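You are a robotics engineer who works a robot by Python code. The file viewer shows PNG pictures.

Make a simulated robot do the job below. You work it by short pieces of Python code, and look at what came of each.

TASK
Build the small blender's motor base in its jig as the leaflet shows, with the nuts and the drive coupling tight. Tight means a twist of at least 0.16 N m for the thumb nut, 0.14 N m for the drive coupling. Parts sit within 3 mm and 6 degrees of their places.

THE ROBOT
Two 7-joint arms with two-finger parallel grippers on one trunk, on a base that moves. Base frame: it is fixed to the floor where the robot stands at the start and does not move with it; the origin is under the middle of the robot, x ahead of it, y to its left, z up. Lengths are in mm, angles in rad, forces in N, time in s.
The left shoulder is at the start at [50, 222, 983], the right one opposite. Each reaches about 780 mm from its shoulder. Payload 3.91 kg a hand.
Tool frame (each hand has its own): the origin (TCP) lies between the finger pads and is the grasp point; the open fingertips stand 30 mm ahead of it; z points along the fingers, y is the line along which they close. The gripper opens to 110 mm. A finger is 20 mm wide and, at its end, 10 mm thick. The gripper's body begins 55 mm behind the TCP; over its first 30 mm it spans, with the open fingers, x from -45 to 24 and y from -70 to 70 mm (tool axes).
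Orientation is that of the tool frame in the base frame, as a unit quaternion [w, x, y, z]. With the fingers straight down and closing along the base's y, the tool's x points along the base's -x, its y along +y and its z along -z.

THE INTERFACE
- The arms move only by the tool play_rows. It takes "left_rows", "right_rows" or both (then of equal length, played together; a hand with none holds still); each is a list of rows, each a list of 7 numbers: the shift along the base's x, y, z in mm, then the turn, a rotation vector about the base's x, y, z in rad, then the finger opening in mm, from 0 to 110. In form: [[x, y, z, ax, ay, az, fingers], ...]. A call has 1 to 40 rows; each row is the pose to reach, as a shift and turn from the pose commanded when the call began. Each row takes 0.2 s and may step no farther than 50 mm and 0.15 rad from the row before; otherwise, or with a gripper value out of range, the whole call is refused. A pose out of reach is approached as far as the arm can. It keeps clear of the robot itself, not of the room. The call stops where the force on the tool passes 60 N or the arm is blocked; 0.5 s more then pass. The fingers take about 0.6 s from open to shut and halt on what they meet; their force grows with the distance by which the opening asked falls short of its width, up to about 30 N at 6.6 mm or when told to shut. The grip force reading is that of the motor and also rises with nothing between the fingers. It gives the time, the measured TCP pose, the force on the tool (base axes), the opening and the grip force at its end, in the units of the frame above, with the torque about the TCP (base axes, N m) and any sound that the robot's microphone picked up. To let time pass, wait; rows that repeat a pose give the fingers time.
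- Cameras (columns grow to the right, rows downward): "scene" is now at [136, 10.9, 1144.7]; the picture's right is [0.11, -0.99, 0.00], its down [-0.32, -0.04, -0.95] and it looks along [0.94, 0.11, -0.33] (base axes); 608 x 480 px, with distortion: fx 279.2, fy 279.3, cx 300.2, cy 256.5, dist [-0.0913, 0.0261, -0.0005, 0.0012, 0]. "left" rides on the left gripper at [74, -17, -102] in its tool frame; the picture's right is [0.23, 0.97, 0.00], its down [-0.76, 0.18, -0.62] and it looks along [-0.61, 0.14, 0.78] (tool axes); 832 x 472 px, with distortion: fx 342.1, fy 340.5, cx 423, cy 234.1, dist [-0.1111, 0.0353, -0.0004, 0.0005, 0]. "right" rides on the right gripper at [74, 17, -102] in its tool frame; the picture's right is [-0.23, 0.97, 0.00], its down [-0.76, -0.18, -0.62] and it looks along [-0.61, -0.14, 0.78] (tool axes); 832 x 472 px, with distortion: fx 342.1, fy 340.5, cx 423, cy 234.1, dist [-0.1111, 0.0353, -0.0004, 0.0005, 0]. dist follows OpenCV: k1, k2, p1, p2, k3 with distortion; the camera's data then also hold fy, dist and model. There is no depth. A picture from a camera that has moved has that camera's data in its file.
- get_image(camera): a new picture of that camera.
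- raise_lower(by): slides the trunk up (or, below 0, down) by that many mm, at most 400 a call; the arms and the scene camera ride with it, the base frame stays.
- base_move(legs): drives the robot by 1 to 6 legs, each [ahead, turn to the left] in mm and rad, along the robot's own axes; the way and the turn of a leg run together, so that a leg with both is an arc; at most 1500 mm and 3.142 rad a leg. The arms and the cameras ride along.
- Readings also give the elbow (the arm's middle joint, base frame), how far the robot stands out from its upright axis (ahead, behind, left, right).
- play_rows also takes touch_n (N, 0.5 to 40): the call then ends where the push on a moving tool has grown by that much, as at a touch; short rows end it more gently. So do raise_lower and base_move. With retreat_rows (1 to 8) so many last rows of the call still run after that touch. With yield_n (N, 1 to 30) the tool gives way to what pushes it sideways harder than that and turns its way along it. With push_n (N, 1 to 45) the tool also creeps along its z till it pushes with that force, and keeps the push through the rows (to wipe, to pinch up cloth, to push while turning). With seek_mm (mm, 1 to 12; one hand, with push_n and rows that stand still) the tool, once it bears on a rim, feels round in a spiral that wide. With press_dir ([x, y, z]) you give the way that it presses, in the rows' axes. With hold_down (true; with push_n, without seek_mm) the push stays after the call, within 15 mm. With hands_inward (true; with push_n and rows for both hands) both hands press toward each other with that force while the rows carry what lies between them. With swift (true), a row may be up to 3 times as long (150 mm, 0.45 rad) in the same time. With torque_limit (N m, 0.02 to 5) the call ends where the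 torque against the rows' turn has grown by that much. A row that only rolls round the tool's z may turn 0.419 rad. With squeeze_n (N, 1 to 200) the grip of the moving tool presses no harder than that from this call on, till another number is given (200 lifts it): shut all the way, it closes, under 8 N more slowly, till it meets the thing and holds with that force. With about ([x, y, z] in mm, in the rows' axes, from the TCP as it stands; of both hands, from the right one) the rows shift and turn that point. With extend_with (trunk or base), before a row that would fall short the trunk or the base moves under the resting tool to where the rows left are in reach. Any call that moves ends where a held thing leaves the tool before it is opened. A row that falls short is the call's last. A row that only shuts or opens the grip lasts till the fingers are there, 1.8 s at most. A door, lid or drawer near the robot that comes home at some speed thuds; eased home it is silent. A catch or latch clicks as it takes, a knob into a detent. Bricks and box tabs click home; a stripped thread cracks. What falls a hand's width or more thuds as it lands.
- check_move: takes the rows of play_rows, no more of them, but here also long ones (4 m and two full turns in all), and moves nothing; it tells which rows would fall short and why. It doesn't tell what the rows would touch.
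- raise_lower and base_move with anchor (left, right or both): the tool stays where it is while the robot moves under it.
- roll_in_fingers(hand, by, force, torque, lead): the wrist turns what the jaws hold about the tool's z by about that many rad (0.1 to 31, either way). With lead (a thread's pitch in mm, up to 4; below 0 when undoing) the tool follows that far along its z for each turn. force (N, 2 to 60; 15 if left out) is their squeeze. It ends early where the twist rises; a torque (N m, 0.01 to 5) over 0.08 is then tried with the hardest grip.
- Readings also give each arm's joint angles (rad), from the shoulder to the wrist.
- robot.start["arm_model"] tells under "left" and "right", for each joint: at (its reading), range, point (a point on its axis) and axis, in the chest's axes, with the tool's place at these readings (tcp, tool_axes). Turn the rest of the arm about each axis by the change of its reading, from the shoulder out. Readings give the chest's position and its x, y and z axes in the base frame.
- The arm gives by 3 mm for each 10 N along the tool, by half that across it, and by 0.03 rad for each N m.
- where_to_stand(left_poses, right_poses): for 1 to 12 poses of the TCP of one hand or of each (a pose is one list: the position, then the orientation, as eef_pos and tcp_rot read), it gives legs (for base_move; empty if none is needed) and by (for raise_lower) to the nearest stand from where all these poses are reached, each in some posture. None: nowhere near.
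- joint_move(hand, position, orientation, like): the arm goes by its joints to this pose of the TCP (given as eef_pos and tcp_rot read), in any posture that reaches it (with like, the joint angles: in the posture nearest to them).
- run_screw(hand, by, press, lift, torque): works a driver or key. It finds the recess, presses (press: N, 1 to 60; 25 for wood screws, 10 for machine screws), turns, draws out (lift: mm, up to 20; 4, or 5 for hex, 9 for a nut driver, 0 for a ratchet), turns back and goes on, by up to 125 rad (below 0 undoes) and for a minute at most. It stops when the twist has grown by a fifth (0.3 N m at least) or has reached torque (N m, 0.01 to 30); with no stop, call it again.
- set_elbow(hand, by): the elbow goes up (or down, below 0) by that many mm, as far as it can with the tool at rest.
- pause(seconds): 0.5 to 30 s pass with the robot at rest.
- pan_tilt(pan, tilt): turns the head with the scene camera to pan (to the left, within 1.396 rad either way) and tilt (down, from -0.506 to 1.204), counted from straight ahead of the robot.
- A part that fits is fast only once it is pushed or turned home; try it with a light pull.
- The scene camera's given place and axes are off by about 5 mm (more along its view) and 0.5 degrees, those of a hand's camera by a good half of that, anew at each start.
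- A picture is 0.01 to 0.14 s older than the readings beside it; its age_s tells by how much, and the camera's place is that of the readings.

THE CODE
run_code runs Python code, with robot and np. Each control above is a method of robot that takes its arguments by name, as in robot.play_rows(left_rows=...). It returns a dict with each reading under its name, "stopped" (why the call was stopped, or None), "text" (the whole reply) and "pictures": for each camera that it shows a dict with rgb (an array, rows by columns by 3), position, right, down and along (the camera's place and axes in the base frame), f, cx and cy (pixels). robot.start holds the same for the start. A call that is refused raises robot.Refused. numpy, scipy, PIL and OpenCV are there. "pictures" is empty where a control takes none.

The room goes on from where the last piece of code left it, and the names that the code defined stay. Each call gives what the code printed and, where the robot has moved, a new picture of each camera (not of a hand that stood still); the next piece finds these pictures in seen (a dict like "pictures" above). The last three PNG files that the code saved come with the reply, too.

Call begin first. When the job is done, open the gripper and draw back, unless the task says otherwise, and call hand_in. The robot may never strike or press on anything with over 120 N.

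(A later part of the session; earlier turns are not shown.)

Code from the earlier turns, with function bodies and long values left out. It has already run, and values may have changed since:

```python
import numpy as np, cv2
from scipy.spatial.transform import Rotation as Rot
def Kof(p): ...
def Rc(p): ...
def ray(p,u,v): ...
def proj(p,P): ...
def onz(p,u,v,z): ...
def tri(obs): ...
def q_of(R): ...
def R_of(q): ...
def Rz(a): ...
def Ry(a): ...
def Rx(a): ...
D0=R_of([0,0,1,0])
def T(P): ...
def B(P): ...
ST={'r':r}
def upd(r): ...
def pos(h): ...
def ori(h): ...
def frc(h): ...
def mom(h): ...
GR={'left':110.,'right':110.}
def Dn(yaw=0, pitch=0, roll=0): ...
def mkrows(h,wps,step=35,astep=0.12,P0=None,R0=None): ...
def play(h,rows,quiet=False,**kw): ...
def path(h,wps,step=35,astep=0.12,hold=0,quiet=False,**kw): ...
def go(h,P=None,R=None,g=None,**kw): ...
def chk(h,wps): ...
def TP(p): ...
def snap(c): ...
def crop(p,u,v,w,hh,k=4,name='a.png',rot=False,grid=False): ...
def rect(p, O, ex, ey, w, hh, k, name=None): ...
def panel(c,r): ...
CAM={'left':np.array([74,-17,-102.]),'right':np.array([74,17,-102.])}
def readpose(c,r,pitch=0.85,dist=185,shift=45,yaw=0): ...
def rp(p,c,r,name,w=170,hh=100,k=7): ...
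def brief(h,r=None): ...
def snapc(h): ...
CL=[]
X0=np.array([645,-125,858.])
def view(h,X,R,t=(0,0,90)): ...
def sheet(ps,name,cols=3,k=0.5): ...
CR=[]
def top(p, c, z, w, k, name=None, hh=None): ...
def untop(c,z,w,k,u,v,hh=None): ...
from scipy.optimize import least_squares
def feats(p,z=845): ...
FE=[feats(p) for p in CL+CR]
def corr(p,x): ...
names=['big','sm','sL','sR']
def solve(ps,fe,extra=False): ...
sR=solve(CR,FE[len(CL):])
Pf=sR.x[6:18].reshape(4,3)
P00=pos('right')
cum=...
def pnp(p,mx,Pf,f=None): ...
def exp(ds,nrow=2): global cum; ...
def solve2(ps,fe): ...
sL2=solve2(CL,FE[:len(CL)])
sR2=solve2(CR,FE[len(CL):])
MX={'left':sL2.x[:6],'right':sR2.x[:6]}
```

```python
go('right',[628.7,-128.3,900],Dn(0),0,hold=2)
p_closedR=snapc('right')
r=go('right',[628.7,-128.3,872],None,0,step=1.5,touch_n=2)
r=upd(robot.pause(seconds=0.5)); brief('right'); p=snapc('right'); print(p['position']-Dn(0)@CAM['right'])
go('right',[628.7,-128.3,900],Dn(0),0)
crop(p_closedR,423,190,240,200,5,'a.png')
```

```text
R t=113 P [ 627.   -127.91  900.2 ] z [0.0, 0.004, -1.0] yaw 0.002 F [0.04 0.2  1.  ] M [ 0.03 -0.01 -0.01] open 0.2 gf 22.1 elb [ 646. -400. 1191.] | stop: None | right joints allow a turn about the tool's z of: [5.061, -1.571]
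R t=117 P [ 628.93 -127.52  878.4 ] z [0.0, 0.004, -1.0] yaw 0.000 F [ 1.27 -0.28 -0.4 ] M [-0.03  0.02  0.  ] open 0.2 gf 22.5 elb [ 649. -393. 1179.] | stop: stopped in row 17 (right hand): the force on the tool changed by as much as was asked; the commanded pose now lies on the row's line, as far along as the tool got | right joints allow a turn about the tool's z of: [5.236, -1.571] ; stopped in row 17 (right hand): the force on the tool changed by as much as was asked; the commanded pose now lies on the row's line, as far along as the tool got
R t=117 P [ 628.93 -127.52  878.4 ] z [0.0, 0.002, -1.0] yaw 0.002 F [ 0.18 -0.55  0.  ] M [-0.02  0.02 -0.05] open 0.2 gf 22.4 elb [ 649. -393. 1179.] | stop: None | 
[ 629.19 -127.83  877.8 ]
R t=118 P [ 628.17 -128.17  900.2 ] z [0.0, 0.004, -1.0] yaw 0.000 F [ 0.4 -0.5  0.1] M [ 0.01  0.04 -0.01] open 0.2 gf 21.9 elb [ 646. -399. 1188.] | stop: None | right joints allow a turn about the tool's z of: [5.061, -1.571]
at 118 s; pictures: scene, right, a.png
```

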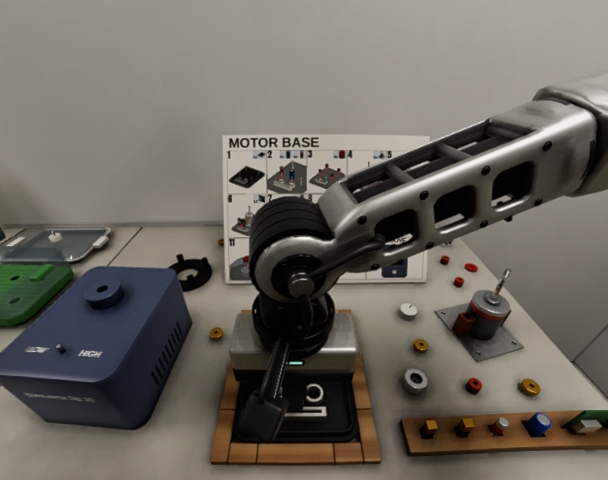

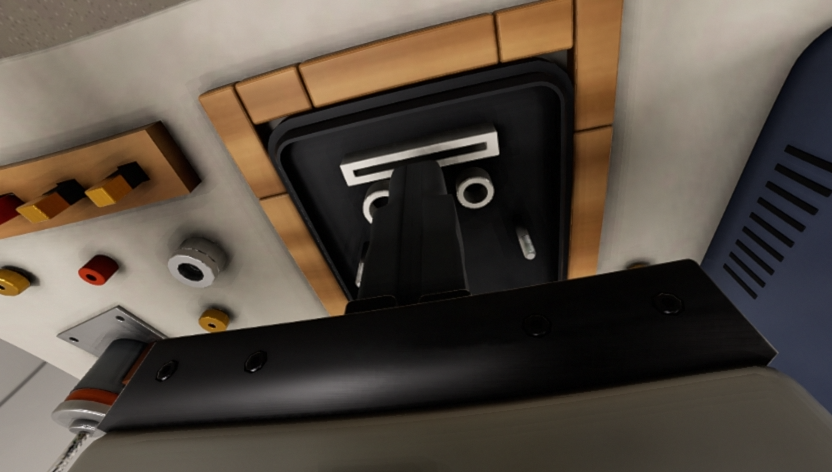

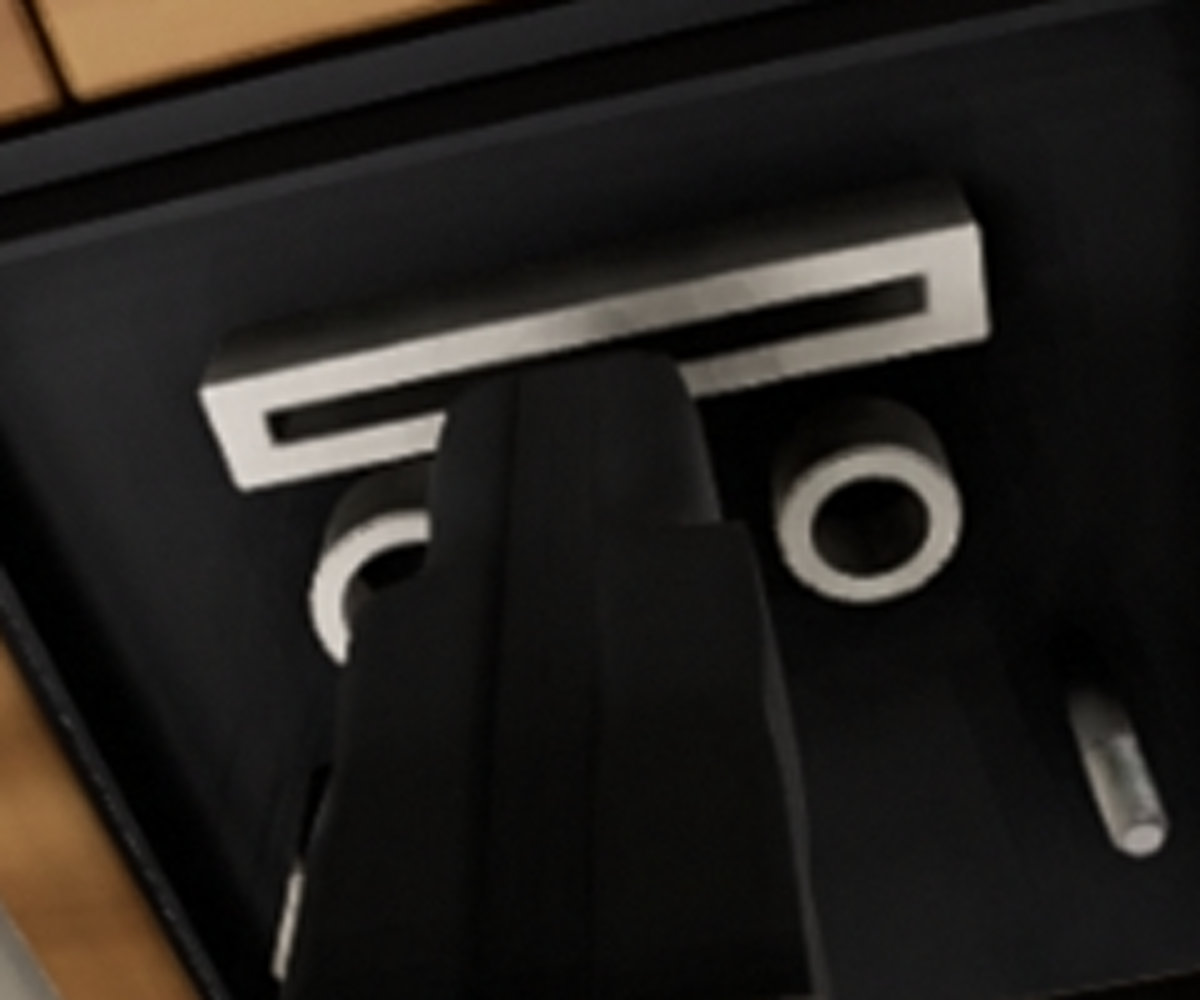

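```python
def solve3():
    ps=[(p,f) for p,f in zip(CL+CR,FE) if f]; n=len(ps)
    def res(x):
        r=[];PP=x[12:24].reshape(4,3)
        for j,(p,f) in enumerate(ps):
            m=x[:6] if p['hand']=='left' else x[6:12]
            q=corr(p,m+x[24+6*j:30+6*j]); idx=[i for i,nm in enumerate(names) if nm in f]
            r+=list(((np.atleast_2d(proj(q,PP[idx]))-np.array([f[names[i]] for i in idx]))/0.17).ravel())
        return np.r_[r,x[:12]/np.tile([3,3,5,5,5,5],2),(x[24:].reshape(-1,6)/[.6,.6,.6,1.,1.,1.]).ravel(),(PP[2:,2].mean()-847.7)/.4]
    x0=np.r_[MX['left'],MX['right'],Pf.ravel(),np.zeros(6*n)]
    s=least_squares(res,x0); print(s.x[:6],s.x[6:12]); print(s.x[12:24].reshape(4,3)); return s
s3=solve3(); MX={'left':s3.x[:6],'right':s3.x[6:12]}; PF=s3.x[12:24].reshape(4,3)
# nominal mount rotation (camera axes in tool axes), from the pictures' own data
MR={}
for h in('left','right'):
    M=np.array({'left':[[0.2283,0.9736,0],[-0.7616,0.1786,-0.623],[-0.6066,0.1422,0.7822]],'right':[[-0.2283,0.9736,0],[-0.7616,-0.1786,-0.623],[-0.6066,-0.1422,0.7822]]}[h]).T
    U,_,V=np.linalg.svd(M); MR[h]=U@V
    p=snap(h); print(h,Rot.from_matrix((ori(h)@MR[h]).T@Rc(p)).as_rotvec()*1000, ori(h).T@(p['position']-pos(h)))
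def cam(h,p=None):
    # calibrated picture; pose is the mean of tool reading and camera reading
    p=snap(h) if p is None else TP(p); U,_,V=np.linalg.svd(Rc(p)); Rcam=U@V
    Rt=Rcam@MR[h].T; Rt=Rot.from_rotvec(0.4*Rot.from_matrix(ori(h)@Rt.T).as_rotvec()).as_matrix()@Rt
    tcp=0.45*(p['position']-Rcam@MR[h].T@CAM[h])+0.55*pos(h)
    q=dict(p); q['position']=tcp+Rt@CAM[h]; q['right'],q['down'],q['along']=(Rt@MR[h]).T
    q=corr(q,MX[h]); q['tcp']=tcp;q['Rt']=Rt;q['hand']=h; return q
CC=[corr(p,MX[p['hand']]) for p in CL+CR]
def refine(p,f=None):
    # shift the picture's pose onto the known socket features
    f=f or feats(p)
    if len(f)<2: return p
    def res(x): q=corr(p,x); return np.r_[np.concatenate([proj(q,PF[i])-f[n] for i,n in enumerate(names) if n in f])/.17,x/[.5,.5,.5,1,1,1]]
    return corr(p,least_squares(res,np.zeros(6)).x)
CC=[refine(p,f) for p,f in zip(CC,FE)]
sheet([top(p,[740,-128],858,130,2.4) for p in [CC[i] for i in(0,1,2,3,4,10,11,12,13,14,16,18,22,23,21,19)]],'a.png',cols=4,k=1)
```

```text
[ 2.92  2.37 -3.91 -2.21 -3.19 -1.65] [ 1.13 -0.74  5.66  1.72  3.06 -0.03]
[[ 654.84 -152.27  845.32]
 [ 654.82 -104.19  845.29]
 [ 628.7   -90.24  847.48]
 [ 628.73 -166.15  847.49]]
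left [-1.96 -2.52 -2.16] [  73.43  -16.24 -103.5 ]
right [ 0.96 -0.46 -0.84] [  73.03   17.29 -101.76]
at 118 s; pictures: a.png
```

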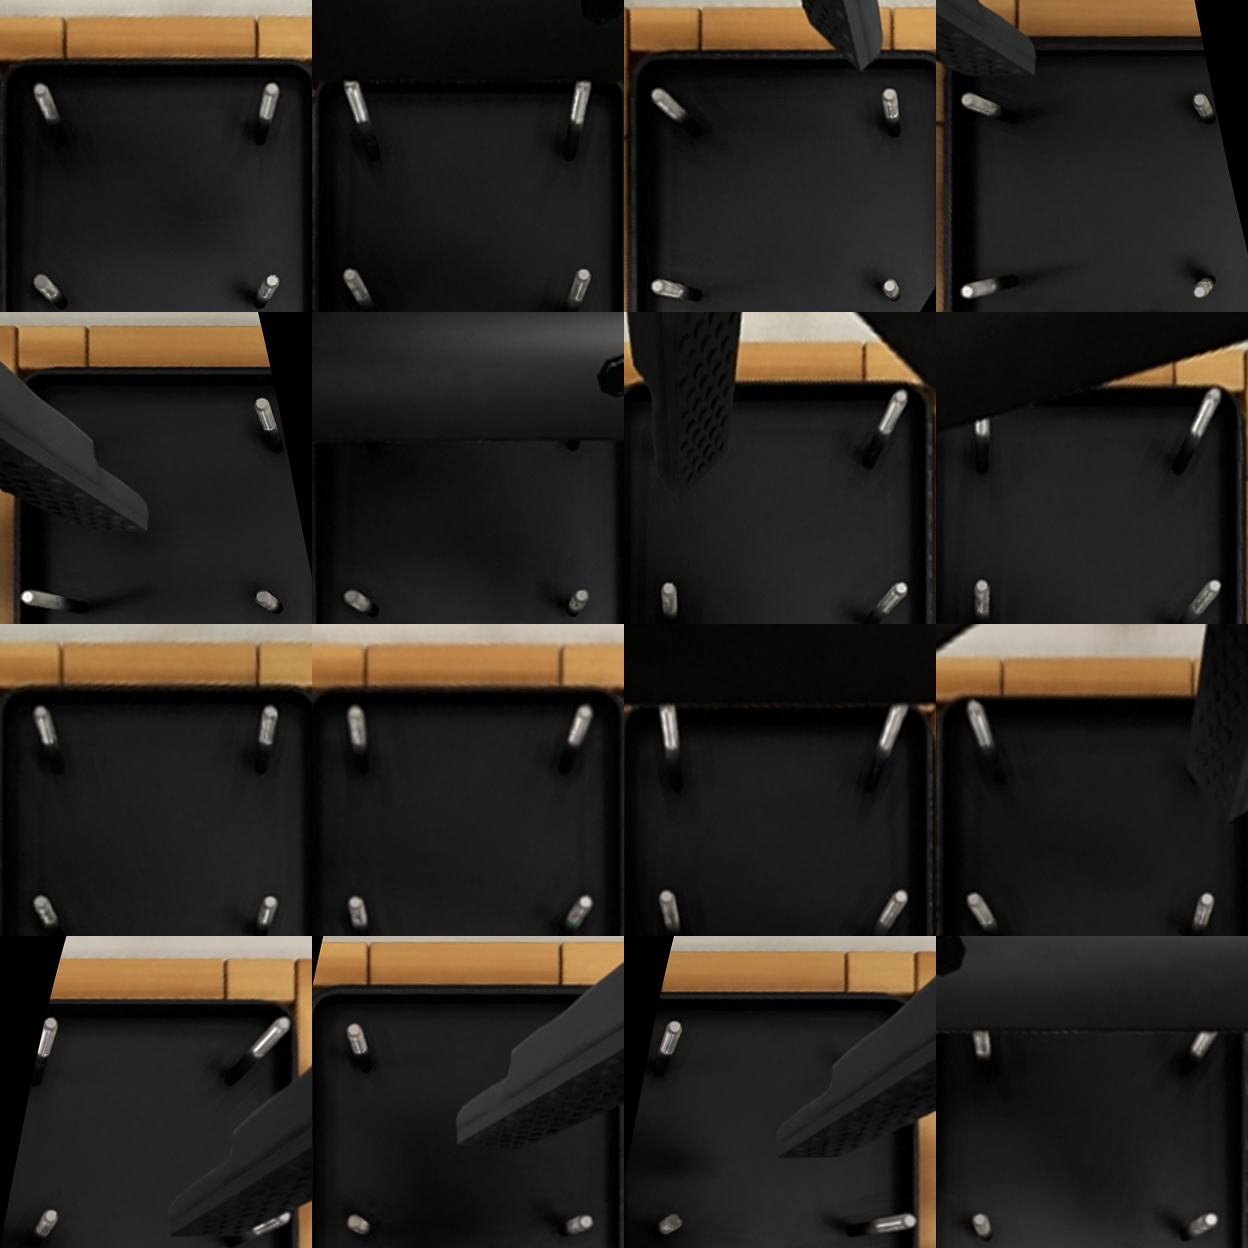

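```python
idx=(0,1,2,3,4,10,11,12,13,14,16,18,22,23,21,19)
picks=dict(FL={0:(40,281),1:(38,275),2:(33,286),3:(31,291),4:(27,285),7:(45,273)},FR={0:(273,281),1:(272,275),2:(265,286),3:(264,290),4:(263,284),6:(278,276)},
BL={0:(39,89),2:(34,95),3:(31,100),13:(41,93),14:(50,91)},BR={0:(272,89),2:(265,95),3:(264,100),4:(262,92),6:(277,84)})
STUD={}
for n,d in picks.items():
    P,e=tri([(CC[idx[t]],*proj(CC[idx[t]],untop([740,-128],858,130,2.4,*uv))) for t,uv in d.items()]); STUD[n]=P; print(n,P,e)
def mark(im,k,w,rs=(),hh=None):
    im=np.ascontiguousarray(im); H,W=im.shape[:2]; c=((W-1)/2,(H-1)/2)
    for r in rs: cv2.circle(im,(int(c[0]*16),int(c[1]*16)),int(r*k*16),(0,255,0),1,cv2.LINE_AA,4)
    cv2.drawMarker(im,(int(round(c[0])),int(round(c[1]))),(0,255,255),cv2.MARKER_CROSS,7); return im
def tv(p,c,w=20,k=8,rs=()): return mark(top(p,c,c[2],w,k),k,w,rs)
sheet([tv(CC[i],STUD[n],rs=(2.5,)) for n in STUD for i in(0,2,3,4,11,13,14,23)],'a.png',cols=8,k=1)
```

```text
FL [684.7  -82.25 867.86] [[0.9, 0.2], [0.1, 0.2], [-0.4, 0.1], [0.4, 0.1], [-0.2, -0.4], [-0.3, -0.4]]
FR [ 684.9  -174.68  867.45] [[1.1, 0.3], [-0.1, 0.2], [-1.1, -0.3], [0.9, -0.2], [0.2, 0.3], [-0.0, -0.1]]
BL [760.94 -82.05 867.43] [[0.4, -0.2], [-0.3, 0.6], [-0.3, -0.1], [-0.7, 0.5], [-0.3, 0.4]]
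BR [ 760.6  -174.43  867.85] [[0.6, -0.3], [-0.6, 0.1], [0.1, 0.3], [-0.2, 0.0], [-0.4, 0.0]]
at 118 s; pictures: a.png
```

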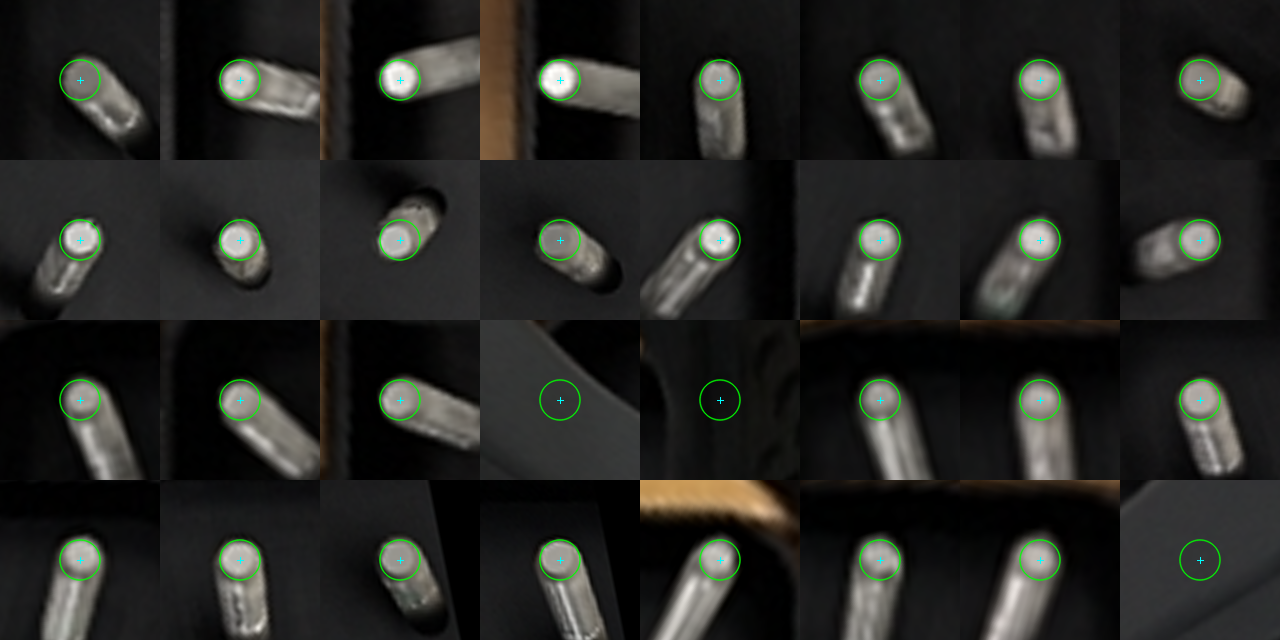

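```python
SV=[]
go('right',[628,-128,1000],Dn(0),110)
for P,R in [([600,-330,980],Dn(0)),([590,-440,980],Dn(0)),([600,-420,1000],Dn(-1.0)),([600,-350,980],Dn(0.7)),([700,-340,1040],Dn(0)),([760,-420,1060],Dn(0)),([760,-400,1060],Dn(-1.2))]:
    go('right',P,R,hold=2); SV.append(cam('right'))
sheet(SV,'a.png',cols=2,k=0.8)
sheet([top(p,[590,-390],860,320,4,hh=70) for p in SV[:4]],'b.png',cols=1,k=1)
```

```text
R t=119 P [ 629.87 -126.51  997.8 ] z [-0.0, -0.002, -1.0] yaw 0.002 F [-0.6  -0.38  0.1 ] M [0.   0.02 0.03] open 110.0 gf 0.1 elb [ 620. -411. 1230.] | stop: None | right joints allow a turn about the tool's z of: [4.363, -1.571]
R t=121 P [ 599.83 -332.82  980.4 ] z [0.0, 0.0, -1.0] yaw -0.006 F [ 0.99  1.21 -0.6 ] M [-0.01  0.    0.  ] open 110.0 gf 0.1 elb [ 505. -604. 1156.] | stop: None | right joints allow a turn about the tool's z of: [5.061, -1.222]
R t=123 P [ 588.68 -439.05  980.6 ] z [-0.006, -0.003, -1.0] yaw 0.004 F [-0.06  0.63 -0.2 ] M [0.01 0.01 0.01] open 110.0 gf 0.1 elb [ 408. -645. 1090.] | stop: None | right joints allow a turn about the tool's z of: [5.236, -0.698]
R t=125 P [ 599.17 -418.24 1000.3 ] z [0.004, -0.005, -1.0] yaw -1.006 F [ 0.5  0.4 -0.5] M [-0.02  0.04  0.01] open 110.0 gf 0.2 elb [ 431. -641. 1112.] | stop: None | right joints allow a turn about the tool's z of: [4.189, -1.745]
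R t=129 P [ 602.38 -351.63  979.8 ] z [0.0, -0.002, -1.0] yaw 0.705 F [-0.1   0.02 -0.4 ] M [-0.04  0.02  0.01] open 110.0 gf 0.0 elb [ 490. -616. 1143.] | stop: None | right joints allow a turn about the tool's z of: [5.76, -0.349]
R t=130 P [ 698.01 -339.61 1040.  ] z [-0.002, 0.0, -1.0] yaw -0.004 F [-0.01  0.41 -0.1 ] M [-0.02 -0.03  0.  ] open 110.0 gf 0.0 elb [ 540. -576. 1182.] | stop: None | right joints allow a turn about the tool's z of: [5.411, -0.873]
R t=132 P [ 761.31 -419.45 1059.2 ] z [-0.002, 0.002, -1.0] yaw 0.004 F [0.03 0.61 0.  ] M [-0.   -0.05  0.04] open 110.0 gf 0.3 elb [ 533. -585. 1175.] | stop: None | right joints allow a turn about the tool's z of: [5.585, -0.524]
R t=134 P [ 759.88 -401.1  1060.7 ] z [-0.001, -0.002, -1.0] yaw -1.205 F [ 0.75 -0.78  0.2 ] M [-0.02 -0.01  0.03] open 110.0 gf 0.1 elb [ 537. -572. 1192.] | stop: None | right joints allow a turn about the tool's z of: [4.363, -1.745]
at 134 s; pictures: scene, right, a.png, b.png
```

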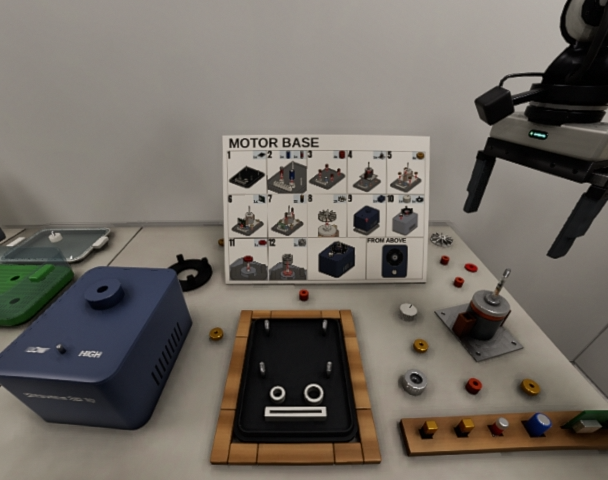

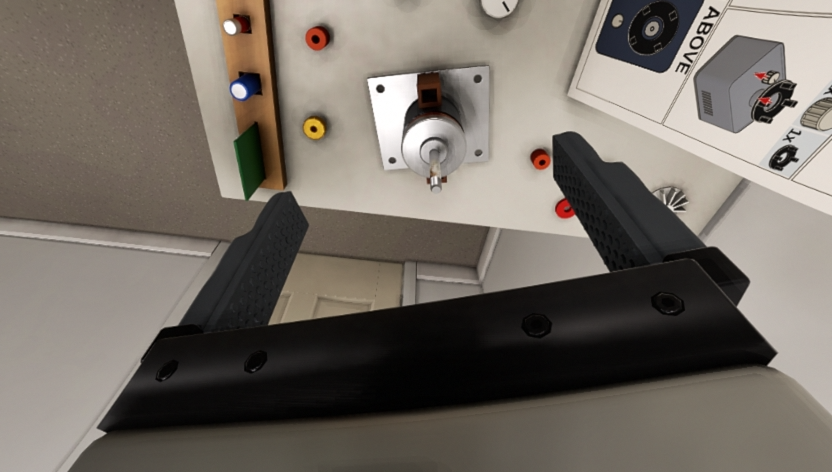

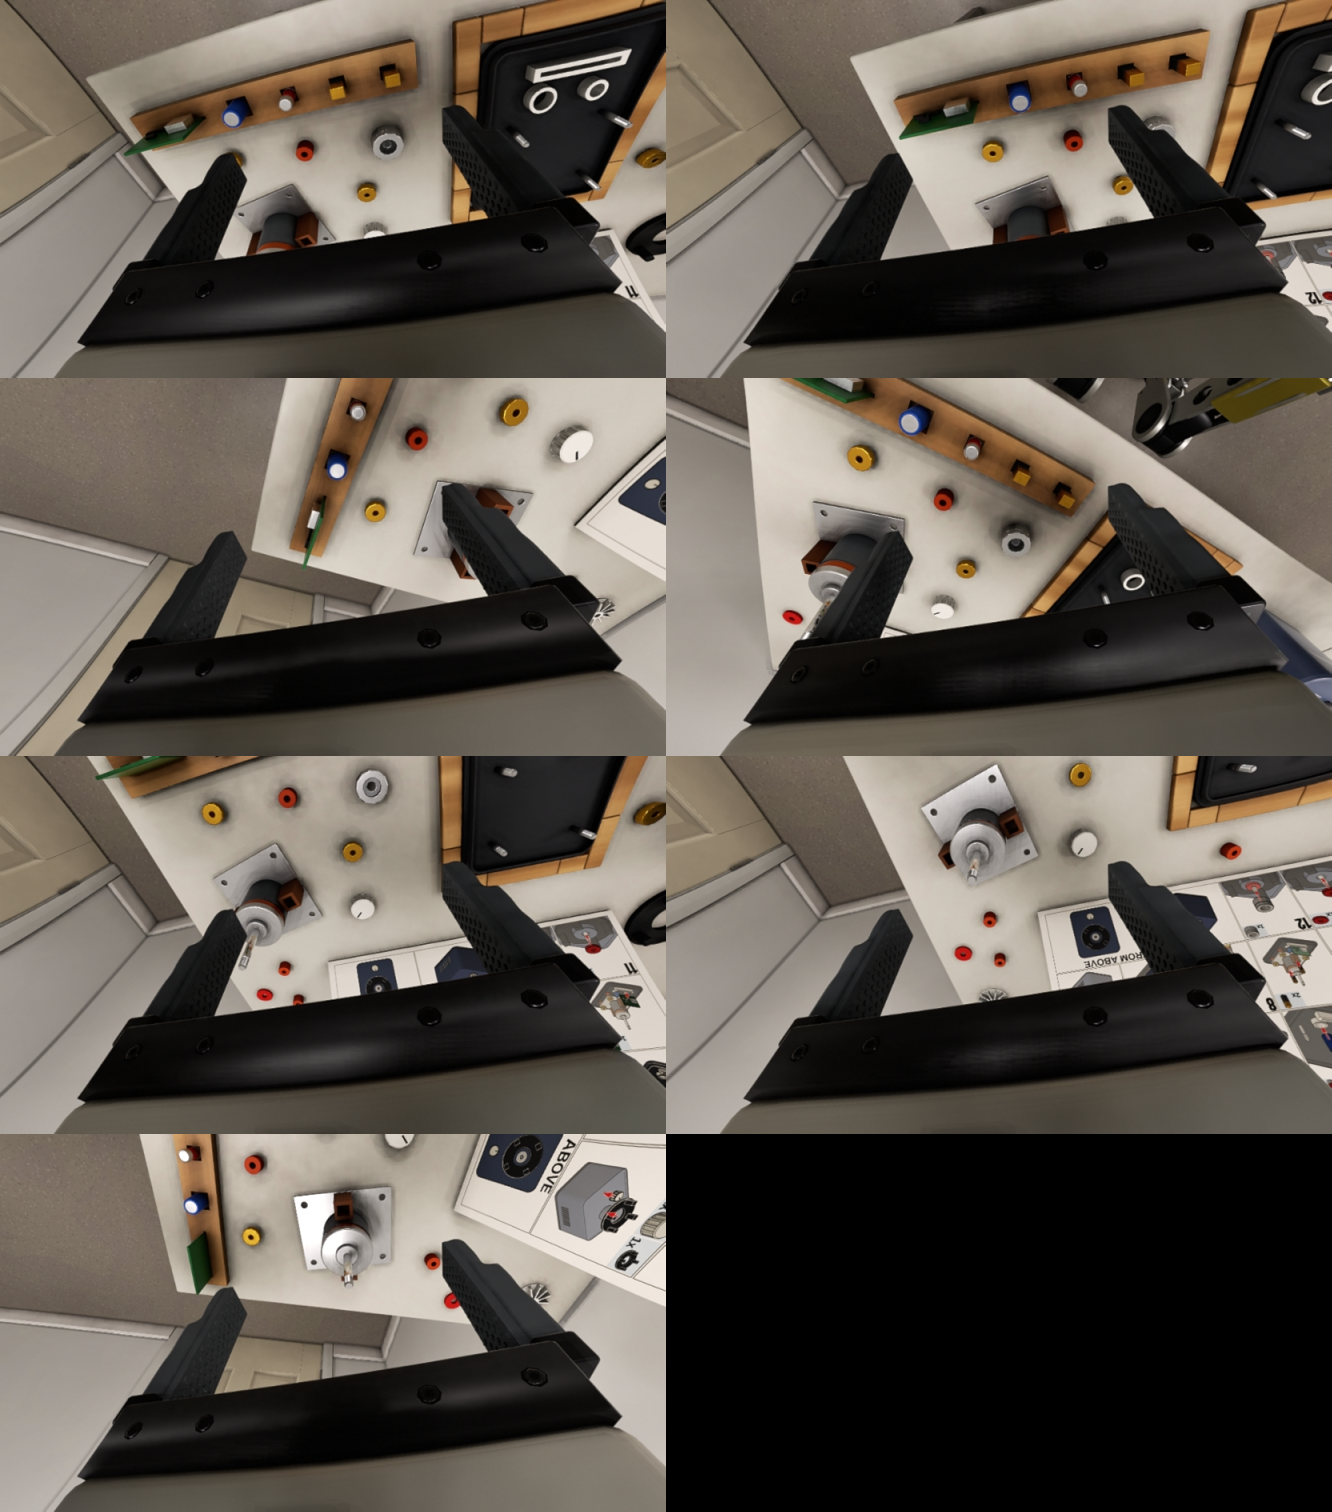

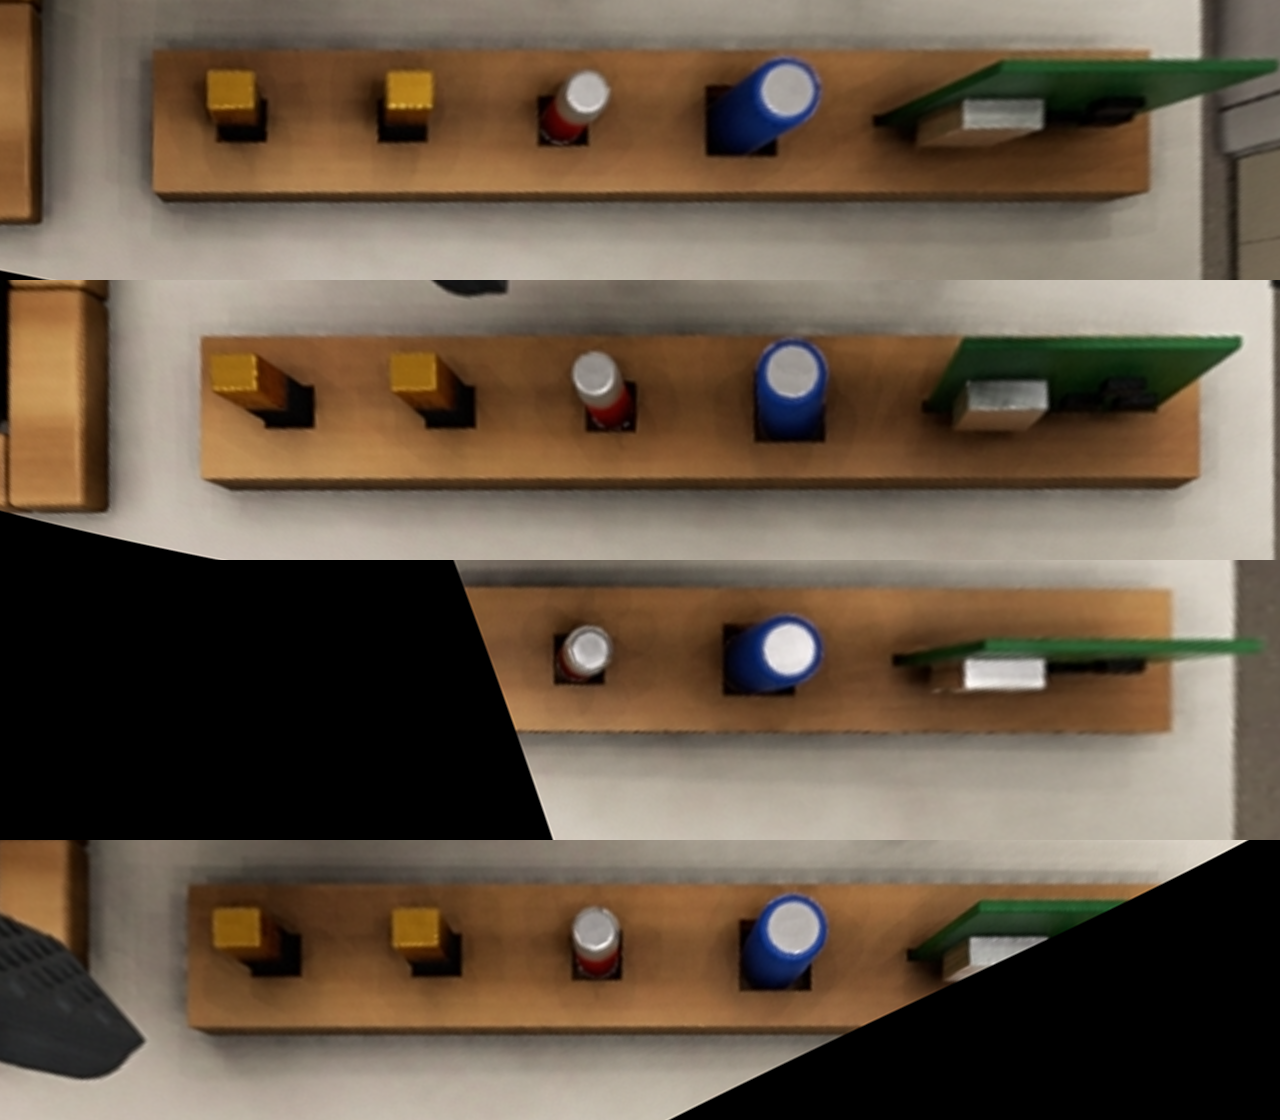

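```python
OB={}
def trt(d,ps=SV): return tri([(ps[t],*proj(ps[t],untop([590,-390],860,320,4,*uv,hh=70))) for t,uv in d.items()])
for n,d in dict(cap={0:(789,90),1:(791,91),2:(789,88),3:(795,87)},fuse={0:(587,92),1:(595,92),2:(588,89),3:(596,87)},br1={0:(231,90),1:(235,92),3:(237,88)},br2={0:(409,90),1:(413,92),3:(415,88)},
  bdL={0:(1002,64),1:(962,62),2:(985,85),3:(978,65)},bdR={0:(1275,64),1:(1240,62),2:(1260,85)},rack={0:(154,51),1:(202,57),3:(190,45)},rackR={0:(1149,51),1:(1199,57),2:(1171,29)},rackb={0:(1129,201),1:(1178,209)}).items():
    OB[n],e=trt(d); print(n,OB[n],e)
for n,d in dict(nutA={0:(366,193),1:(457,186),2:(515,34),3:(299,192),4:(352,97),5:(414,19)},nutB={1:(326,152),2:(375,134),3:(194,81),4:(212,58),6:(251,102)},spA={0:(304,152),1:(407,142),2:(417,62),3:(276,122),4:(287,42),6:(253,30)},
  coup={0:(387,147),3:(350,166),4:(370,31)},knob={2:(577,68),3:(275,233),4:(362,153),5:(417,89)},spB={4:(284,213),5:(323,163),6:(432,128)},spC={4:(298,245),5:(333,204)},wash={3:(125,240),4:(264,239),5:(297,198),6:(452,168)},shaft={4:(243,209),5:(307,121),6:(349,148)},
  h1={4:(273,99),5:(326,23),6:(304,71)},h2={4:(223,127),5:(269,56),6:(313,129)},h3={4:(314,156),5:(362,96),6:(382,63)}).items():
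    OB[n],e=tri([(SV[t],u/.8,v/.8) for t,(u,v) in d.items()]); print(n,OB[n],e)
OB['spD'],e=tri([(SV[5],565/.8,96/.8),(CC[3],158,29)]);print(OB['spD'],e)
OB['nutC'],e=tri([(CC[13],517,230),(CC[3],310,241)]);print(OB['nutC'],e)
```

```text
cap [ 603.12 -428.36  858.24] [[0.0, 0.2], [-0.5, 0.6], [-0.1, 0.5], [1.7, -0.2]]
fuse [ 603.59 -378.21  855.71] [[-0.0, 0.4], [-0.3, 0.2], [0.4, 1.2], [1.7, -0.6]]
br1 [ 603.29 -287.66  857.29] [[-0.2, 0.0], [-0.8, 0.7], [1.0, -0.1]]
br2 [ 603.27 -332.72  857.36] [[-0.2, 0.1], [-0.7, 0.7], [1.0, -0.1]]
bdL [ 601.81 -466.38  878.91] [[-0.3, -0.1], [0.2, 0.4], [0.5, 0.4], [0.8, -0.9]]
bdR [ 601.99 -530.33  877.64] [[-0.8, -0.3], [0.3, -0.1], [0.6, 0.0]]
rack [ 623.11 -262.81  831.45] [[-0.3, 0.1], [-1.1, 0.8], [1.3, -0.0]]
rackR [ 622.85 -544.06  831.3 ] [[-0.2, -0.3], [0.1, 0.1], [0.1, 0.1]]
rackb [ 580.19 -538.26  831.31] [[-0.2, -0.6], [0.2, 0.6]]
nutA [ 739.16 -330.23  828.83] [[-0.1, 0.9], [-1.0, 0.9], [-1.4, 0.8], [1.1, -0.2], [1.1, -1.1], [0.0, 0.3]]
nutB [ 660.48 -467.46  829.81] [[0.4, 0.7], [0.0, 0.6], [0.5, -1.2], [1.4, -0.2], [-0.1, 0.9]]
spA [ 666.12 -384.02  830.42] [[-0.4, 0.3], [-0.5, 0.4], [-0.7, -0.1], [1.8, 0.4], [0.8, 0.2], [0.1, 1.3]]
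coup [ 673.75 -299.5   840.31] [[-1.2, -0.2], [-0.2, 0.3], [1.2, -0.3]]
knob [ 813.81 -333.15  835.36] [[-2.7, 2.5], [1.1, -0.0], [0.4, 0.6], [0.8, -0.2]]
spB [ 896.49 -471.02  828.3 ] [[0.3, -0.4], [0.0, 0.9], [-0.7, 0.0]]
spC [ 975.39 -475.1   828.4 ] [[-0.2, -0.2], [0.2, 0.2]]
wash [ 951.03 -529.41  825.86] [[0.1, 0.3], [-0.1, 0.3], [-0.7, -0.4], [0.3, -0.7]]
shaft [ 776.89 -447.9   950.5 ] [[1.2, -0.3], [-0.4, 0.3], [-0.6, 0.8]]
h1 [ 723.28 -422.97  821.49] [[0.4, 0.3], [-0.4, -0.2], [-0.1, -0.0]]
h2 [ 740.15 -494.6   828.12] [[1.4, 0.6], [-1.4, -0.0], [-0.6, -0.3]]
h3 [ 813.85 -399.89  818.66] [[-0.8, 0.9], [-0.8, -0.5], [0.4, -2.0]]
[ 864.25 -142.23  830.02] [[0.7, 1.6], [3.3, -0.4]]
[765.89   3.82 834.4 ] [[0.3, 0.5], [0.5, -0.5]]
at 134 s; pictures: none, as the robot has not moved
```

```python
from scipy.ndimage import map_coordinates, gaussian_filter
def fitc(p,c,rs,rng=3.0,k=8,sig=0.25,dr=0.0,arc=None):
    # best centre of concentric circles rs in the level plane through c
    rs=np.atleast_1d(rs); w=int(2*(max(rs)+rng+2)); im=top(p,c,c[2],w,k).astype(float)
    im=np.sqrt(im+8); gy=np.dstack([gaussian_filter(im[...,i],sig*k,order=(1,0)) for i in range(3)]); gx=np.dstack([gaussian_filter(im[...,i],sig*k,order=(0,1)) for i in range(3)])
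    th=np.linspace(0,2*np.pi,72,endpoint=False); c_=(w*k-1)/2
    def sc(dx,dy,d=0):
        s=0
        for r in rs:
            u=c_+(dx+(r+d)*np.cos(th))*k; v=c_+(dy+(r+d)*np.sin(th))*k
            g=np.array([map_coordinates(gx[...,i],[v,u],order=1)*np.cos(th)+map_coordinates(gy[...,i],[v,u],order=1)*np.sin(th) for i in range(3)])
            s+=np.sqrt(np.linalg.norm(g,axis=0)).mean()
        return s
    g=np.arange(-rng,rng+.01,0.4); b=max((sc(a,b_),a,b_) for a in g for b_ in g)
    g=np.arange(-.4,.41,0.1); ds=np.arange(-dr,dr+.01,0.15) if dr else [0]
    b=max((sc(b[1]+a,b[2]+b_,d),b[1]+a,b[2]+b_,d) for a in g for b_ in g for d in ds)
    out=np.array([c[0]-b[2],c[1]-b[1],c[2]])
    return (out,b[3]) if dr else out
def fitm(ps,c,rs,show=None,w=None,**kw):
    cs=[fitc(p,c,rs,**kw) for p in ps]; P,e=tri([(p,*proj(p,x)) for p,x in zip(ps,cs)]) if len(ps)>1 else (cs[0],None)
    if show:
        w=w or int(2*max(np.atleast_1d(rs))+14); sheet([tv(p,x,w,240/w,np.atleast_1d(rs)) for p,x in zip(ps,cs)],show,cols=min(5,len(ps)),k=1)
    return P,np.array(cs),e
def servo(h,P,R=None,g=None,tol=0.7,n=3,step=35):
    P=np.array(P,float); R=ori(h) if R is None else R
    play(h,(lambda rows:rows+[rows[-1]])(mkrows(h,[(P,R,g)],step)),quiet=True)
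    for i in range(n+1):
        p=cam(h); e=P-p['tcp']; er=Rot.from_matrix(R@p['Rt'].T).as_rotvec()
        if (np.linalg.norm(e[:2])<tol and abs(e[2])<1.5*tol and np.linalg.norm(er)<0.006) or i==n: break
        play(h,[[*map(float,B(e*0.8)),*map(float,B(er*0.8)),GR[h]]]*2,quiet=True)
    print(h,'at',p['tcp'],'err',-e,'rot',(-er*1000).round(),'it',i,'stop',ST['r']['stopped']); return p
def rel(h,d,g=None,rv=(0,0,0),step=35,hold=0,quiet=False,**kw):
    d=np.array(d,float); rv=np.array(rv,float); n=int(max(1,np.ceil(np.linalg.norm(d)/step),np.ceil(np.linalg.norm(rv)/.12))); g=GR[h] if g is None else g
    rows=[[*map(float,B(d*i/n)),*map(float,B(rv*i/n)),g] for i in range(1,n+1)]; return play(h,rows+[rows[-1]]*hold,quiet,**kw)
def grip(h,g,**kw): return play(h,[[0,0,0,0,0,0,g]]*2,**kw)
Y90=Dn(-np.pi/2)
go('right',[640,-420,1000],Y90,40)
p1=servo('right',[603,-428.4,915],Y90,40)
print(fitc(p1,OB['cap'],[8.5],dr=0.9))
print(fitm(SV[:4]+[p1],OB['cap'],[8.3,6.2],'a.png'))
```

```text
R t=135 P [ 638.7  -420.62 1000.7 ] z [0.002, -0.006, -1.0] yaw -1.570 F [-0.94  0.83  0.9 ] M [-0.   -0.01 -0.03] open 40.0 gf 0.0 elb [ 450. -631. 1136.] | stop: None | right joints allow a turn about the tool's z of: [3.665, -2.269]
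right at [ 601.92 -429.78  915.4 ] err [-1.08 -1.38  0.4 ] rot [-5. -8. -6.] it 3 stop None
(array([ 602.02, -429.46,  858.24]), np.float64(-0.1499999999999999))
(array([ 602.56, -428.08,  859.39]), array([[ 602.92, -427.66,  858.24],
       [ 602.52, -428.16,  858.24],
       [ 602.82, -427.86,  858.24],
       [ 603.52, -428.76,  858.24],
       [ 602.02, -429.76,  858.24]]), [[-1.3, 0.4], [0.2, 0.7], [-0.5, 0.7], [1.0, -0.6], [0.3, -2.3]])
at 138 s; pictures: scene, right, a.png
```

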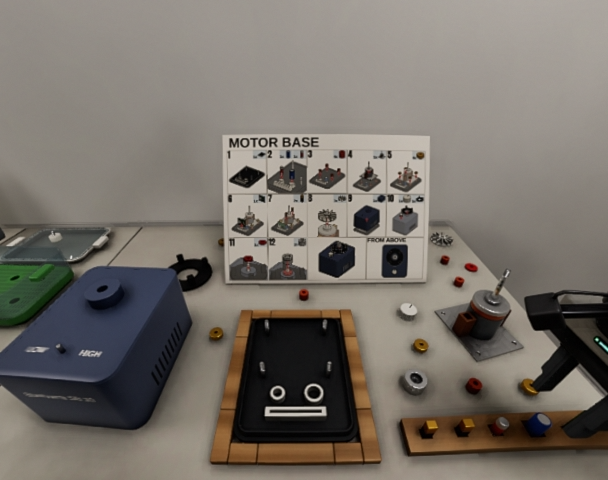

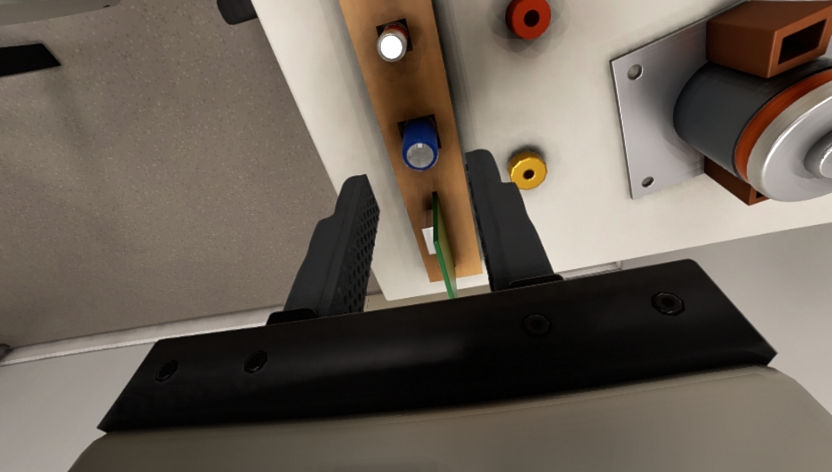

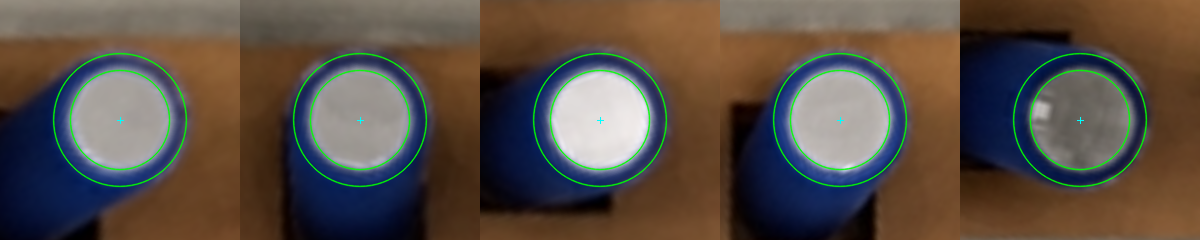

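```python
h='right';P=np.array([602.6,-428.3,915]);R=Y90
for i in range(7):
    p=cam(h); e=P-p['tcp']; er=Rot.from_matrix(R@p['Rt'].T).as_rotvec(); c=fitc(p,OB['cap']+[0,0,1],[8.3,6.2])
    print(e,(er*1000).round(1),'tool rot',(Rot.from_matrix(R@ori(h).T).as_rotvec()*1000).round(),'cap-tcp',c-p['tcp'],ST['r']['clock'],ST['r']['right_joint angles'])
    play(h,[[*map(float,B(e*0.8)),*map(float,B(er*0.8)),GR[h]]]*(2 if i<4 else 5),quiet=True)
```

```text
[ 0.68  1.48 -0.4 ] [5.4 8.4 6.2] tool rot [5. 7. 7.] cap-tcp [  0.2    0.53 -56.15] 138.1 [2.208, 1.491, -2.07, 2.436, -1.445, 1.623, -0.634]
[-0.19 -0.72 -0.56] [ 5.3 -2.1 -4.2] tool rot [ 5. -3. -4.] cap-tcp [ -0.26  -0.98 -56.32] 138.7 [2.206, 1.48, -2.07, 2.431, -1.435, 1.621, -0.639]
[-1.03 -0.55  0.16] [-4.5 -2.3 -3. ] tool rot [-3. -3. -3.] cap-tcp [  0.1    0.1  -55.59] 139.4 [2.204, 1.489, -2.068, 2.428, -1.435, 1.62, -0.648]
[ 0.51 -1.09  0.02] [-4.2 -1.4 -4.3] tool rot [-3. -2. -4.] cap-tcp [  1.13  -0.15 -55.74] 139.9 [2.204, 1.492, -2.068, 2.433, -1.435, 1.621, -0.648]
[-1.23  0.28  0.87] [4.9 0.2 4.8] tool rot [4. 1. 5.] cap-tcp [  0.09   1.12 -54.88] 140.4 [2.203, 1.485, -2.068, 2.429, -1.438, 1.625, -0.635]
[ 0.34  0.95 -0.88] [-3.7 -0.9  6.4] tool rot [-4. -1.  7.] cap-tcp [  1.06   0.99 -56.64] 141.5 [2.206, 1.496, -2.063, 2.431, -1.431, 1.627, -0.642]
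[ 0.34 -0.41 -0.85] [ 4.9  0.3 -3.8] tool rot [ 4.  1. -4.] cap-tcp [  0.46  -0.17 -56.61] 142.6 [2.201, 1.485, -2.063, 2.433, -1.436, 1.625, -0.641]
at 144 s; pictures: scene
```

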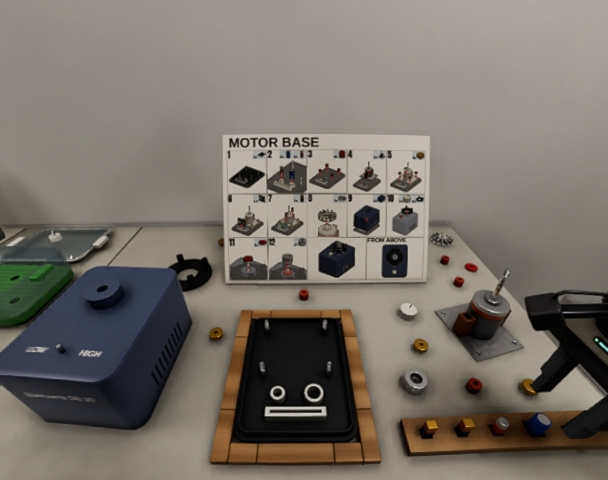

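```python
def servo(h,P,R=None,g=None,tol=0.8,n=2,step=35,quiet=False):
    P=np.array(P,float); R=ori(h) if R is None else R
    play(h,(lambda rows:rows+[rows[-1]])(mkrows(h,[(P,R,g)],step)),quiet=True)
    for i in range(n+1):
        p=cam(h); e=P-p['tcp']; er=Rot.from_matrix(R@p['Rt'].T).as_rotvec()
        if (np.linalg.norm(e[:2])<tol and abs(e[2])<1.6*tol and np.linalg.norm(er)<0.011) or i==n or ST['r']['stopped']: break
        play(h,[[*map(float,B(e*0.65)),*map(float,B(er*(0.6 if np.linalg.norm(er)>0.008 else 0))),GR[h]]]*2,quiet=True)
    if not quiet: print(h,'at',p['tcp'],'err',-e,'rot',(-er*1000).round(),'it',i,'stop',ST['r']['stopped'])
    return p
p=cam('right')
rel('right',np.array([602.7,-428.3,873.5])-p['tcp'],32,step=5,touch_n=4)
p2=cam('right'); c=fitc(p2,[602.7,-428.3,859],[8.3,6.2]); print(p2['tcp'],c-p2['tcp'])
crop(p2,423,190,240,200,4,'a.png')
```

```text
R t=146 P [ 603.76 -427.05  872.5 ] z [0.002, 0.001, -1.0] yaw -1.565 F [-0.46 -0.21  0.1 ] M [ 0.01 -0.   -0.01] open 32.0 gf 0.0 elb [ 413. -645. 1082.] | stop: None | right joints allow a turn about the tool's z of: [3.491, -2.269]
[ 603.27 -427.38  873.01] [ -0.47  -1.02 -14.01]
at 146 s; pictures: scene, right, a.png
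```

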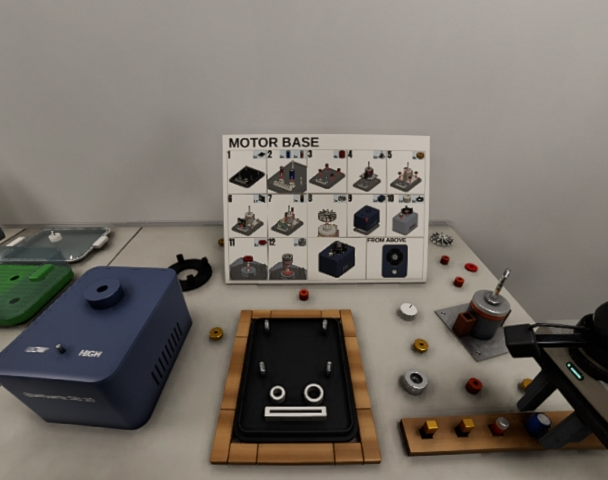

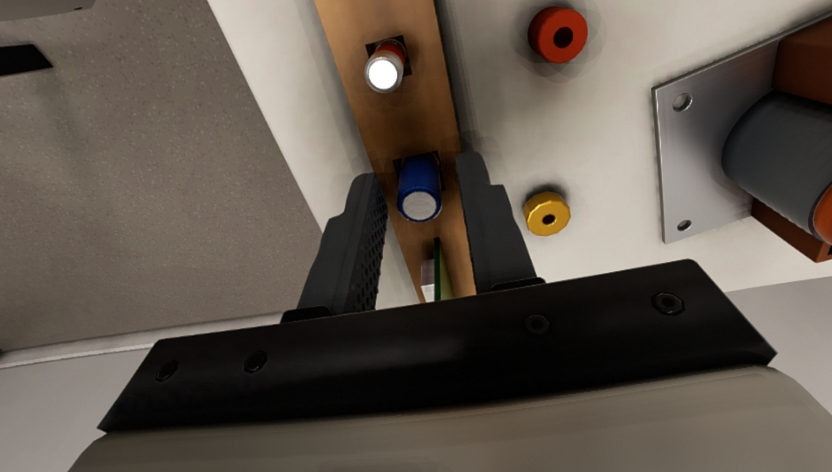

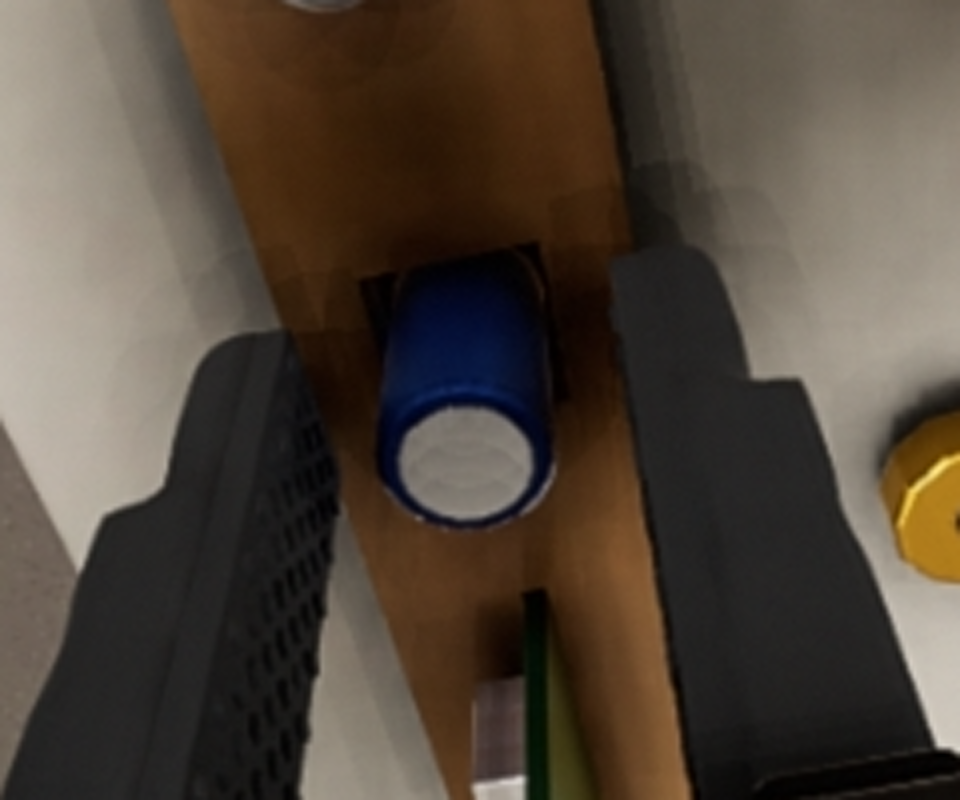

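```python
grip('right',0,squeeze_n=25)
p3=cam('right'); c=fitc(p3,[602.7,-428.3,859],[8.3,6.2]); print(p3['tcp'],c-p3['tcp'])
rel('right',[0,0,20],step=4,hold=1)
rel('right',[0,0,50],step=15,hold=1)
p4=cam('right')
def toolpic(p):
    q=dict(p); Rt=p['Rt']; F=D0@Rt.T   # a frame in which the tool points straight down with yaw 0 and the TCP is the origin
    q['position']=F@(p['position']-p['tcp'])
    for k in('right','down','along'): q[k]=F@p[k]
    return q
print(fitc(toolpic(p3),[0,0,-14],[8.3,6.2]),fitc(toolpic(p4),[0,0,-14],[8.3,6.2]))
crop(p4,423,190,240,200,4,'a.png')
```

```text
R t=147 P [ 603.64 -427.13  872.4 ] z [0.002, 0.001, -1.0] yaw -1.565 F [-0.11 -0.49 -0.1 ] M [ 0.04  0.   -0.02] open 16.9 gf 24.2 elb [ 413. -645. 1082.] | stop: None | right joints allow a turn about the tool's z of: [3.491, -2.269]
[ 603.21 -427.41  872.95] [ -0.21  -1.09 -13.95]
R t=148 P [ 601.79 -427.12  891.9 ] z [0.002, 0.001, -1.0] yaw -1.565 F [-0.21  0.46  0.3 ] M [-0.01 -0.03  0.04] open 16.9 gf 24.2 elb [ 416. -645. 1082.] | stop: None | right joints allow a turn about the tool's z of: [3.491, -2.269]
R t=149 P [ 602.41 -425.73  943.8 ] z [0.002, 0.004, -1.0] yaw -1.565 F [ 0.62 -0.45  0.1 ] M [0.01 0.06 0.03] open 16.9 gf 23.5 elb [ 417. -646. 1094.] | stop: None | right joints allow a turn about the tool's z of: [3.491, -2.269]
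[  1.2  -0.3 -14. ] [  0.3  -0.3 -14. ]
at 149 s; pictures: scene, right, a.png
```

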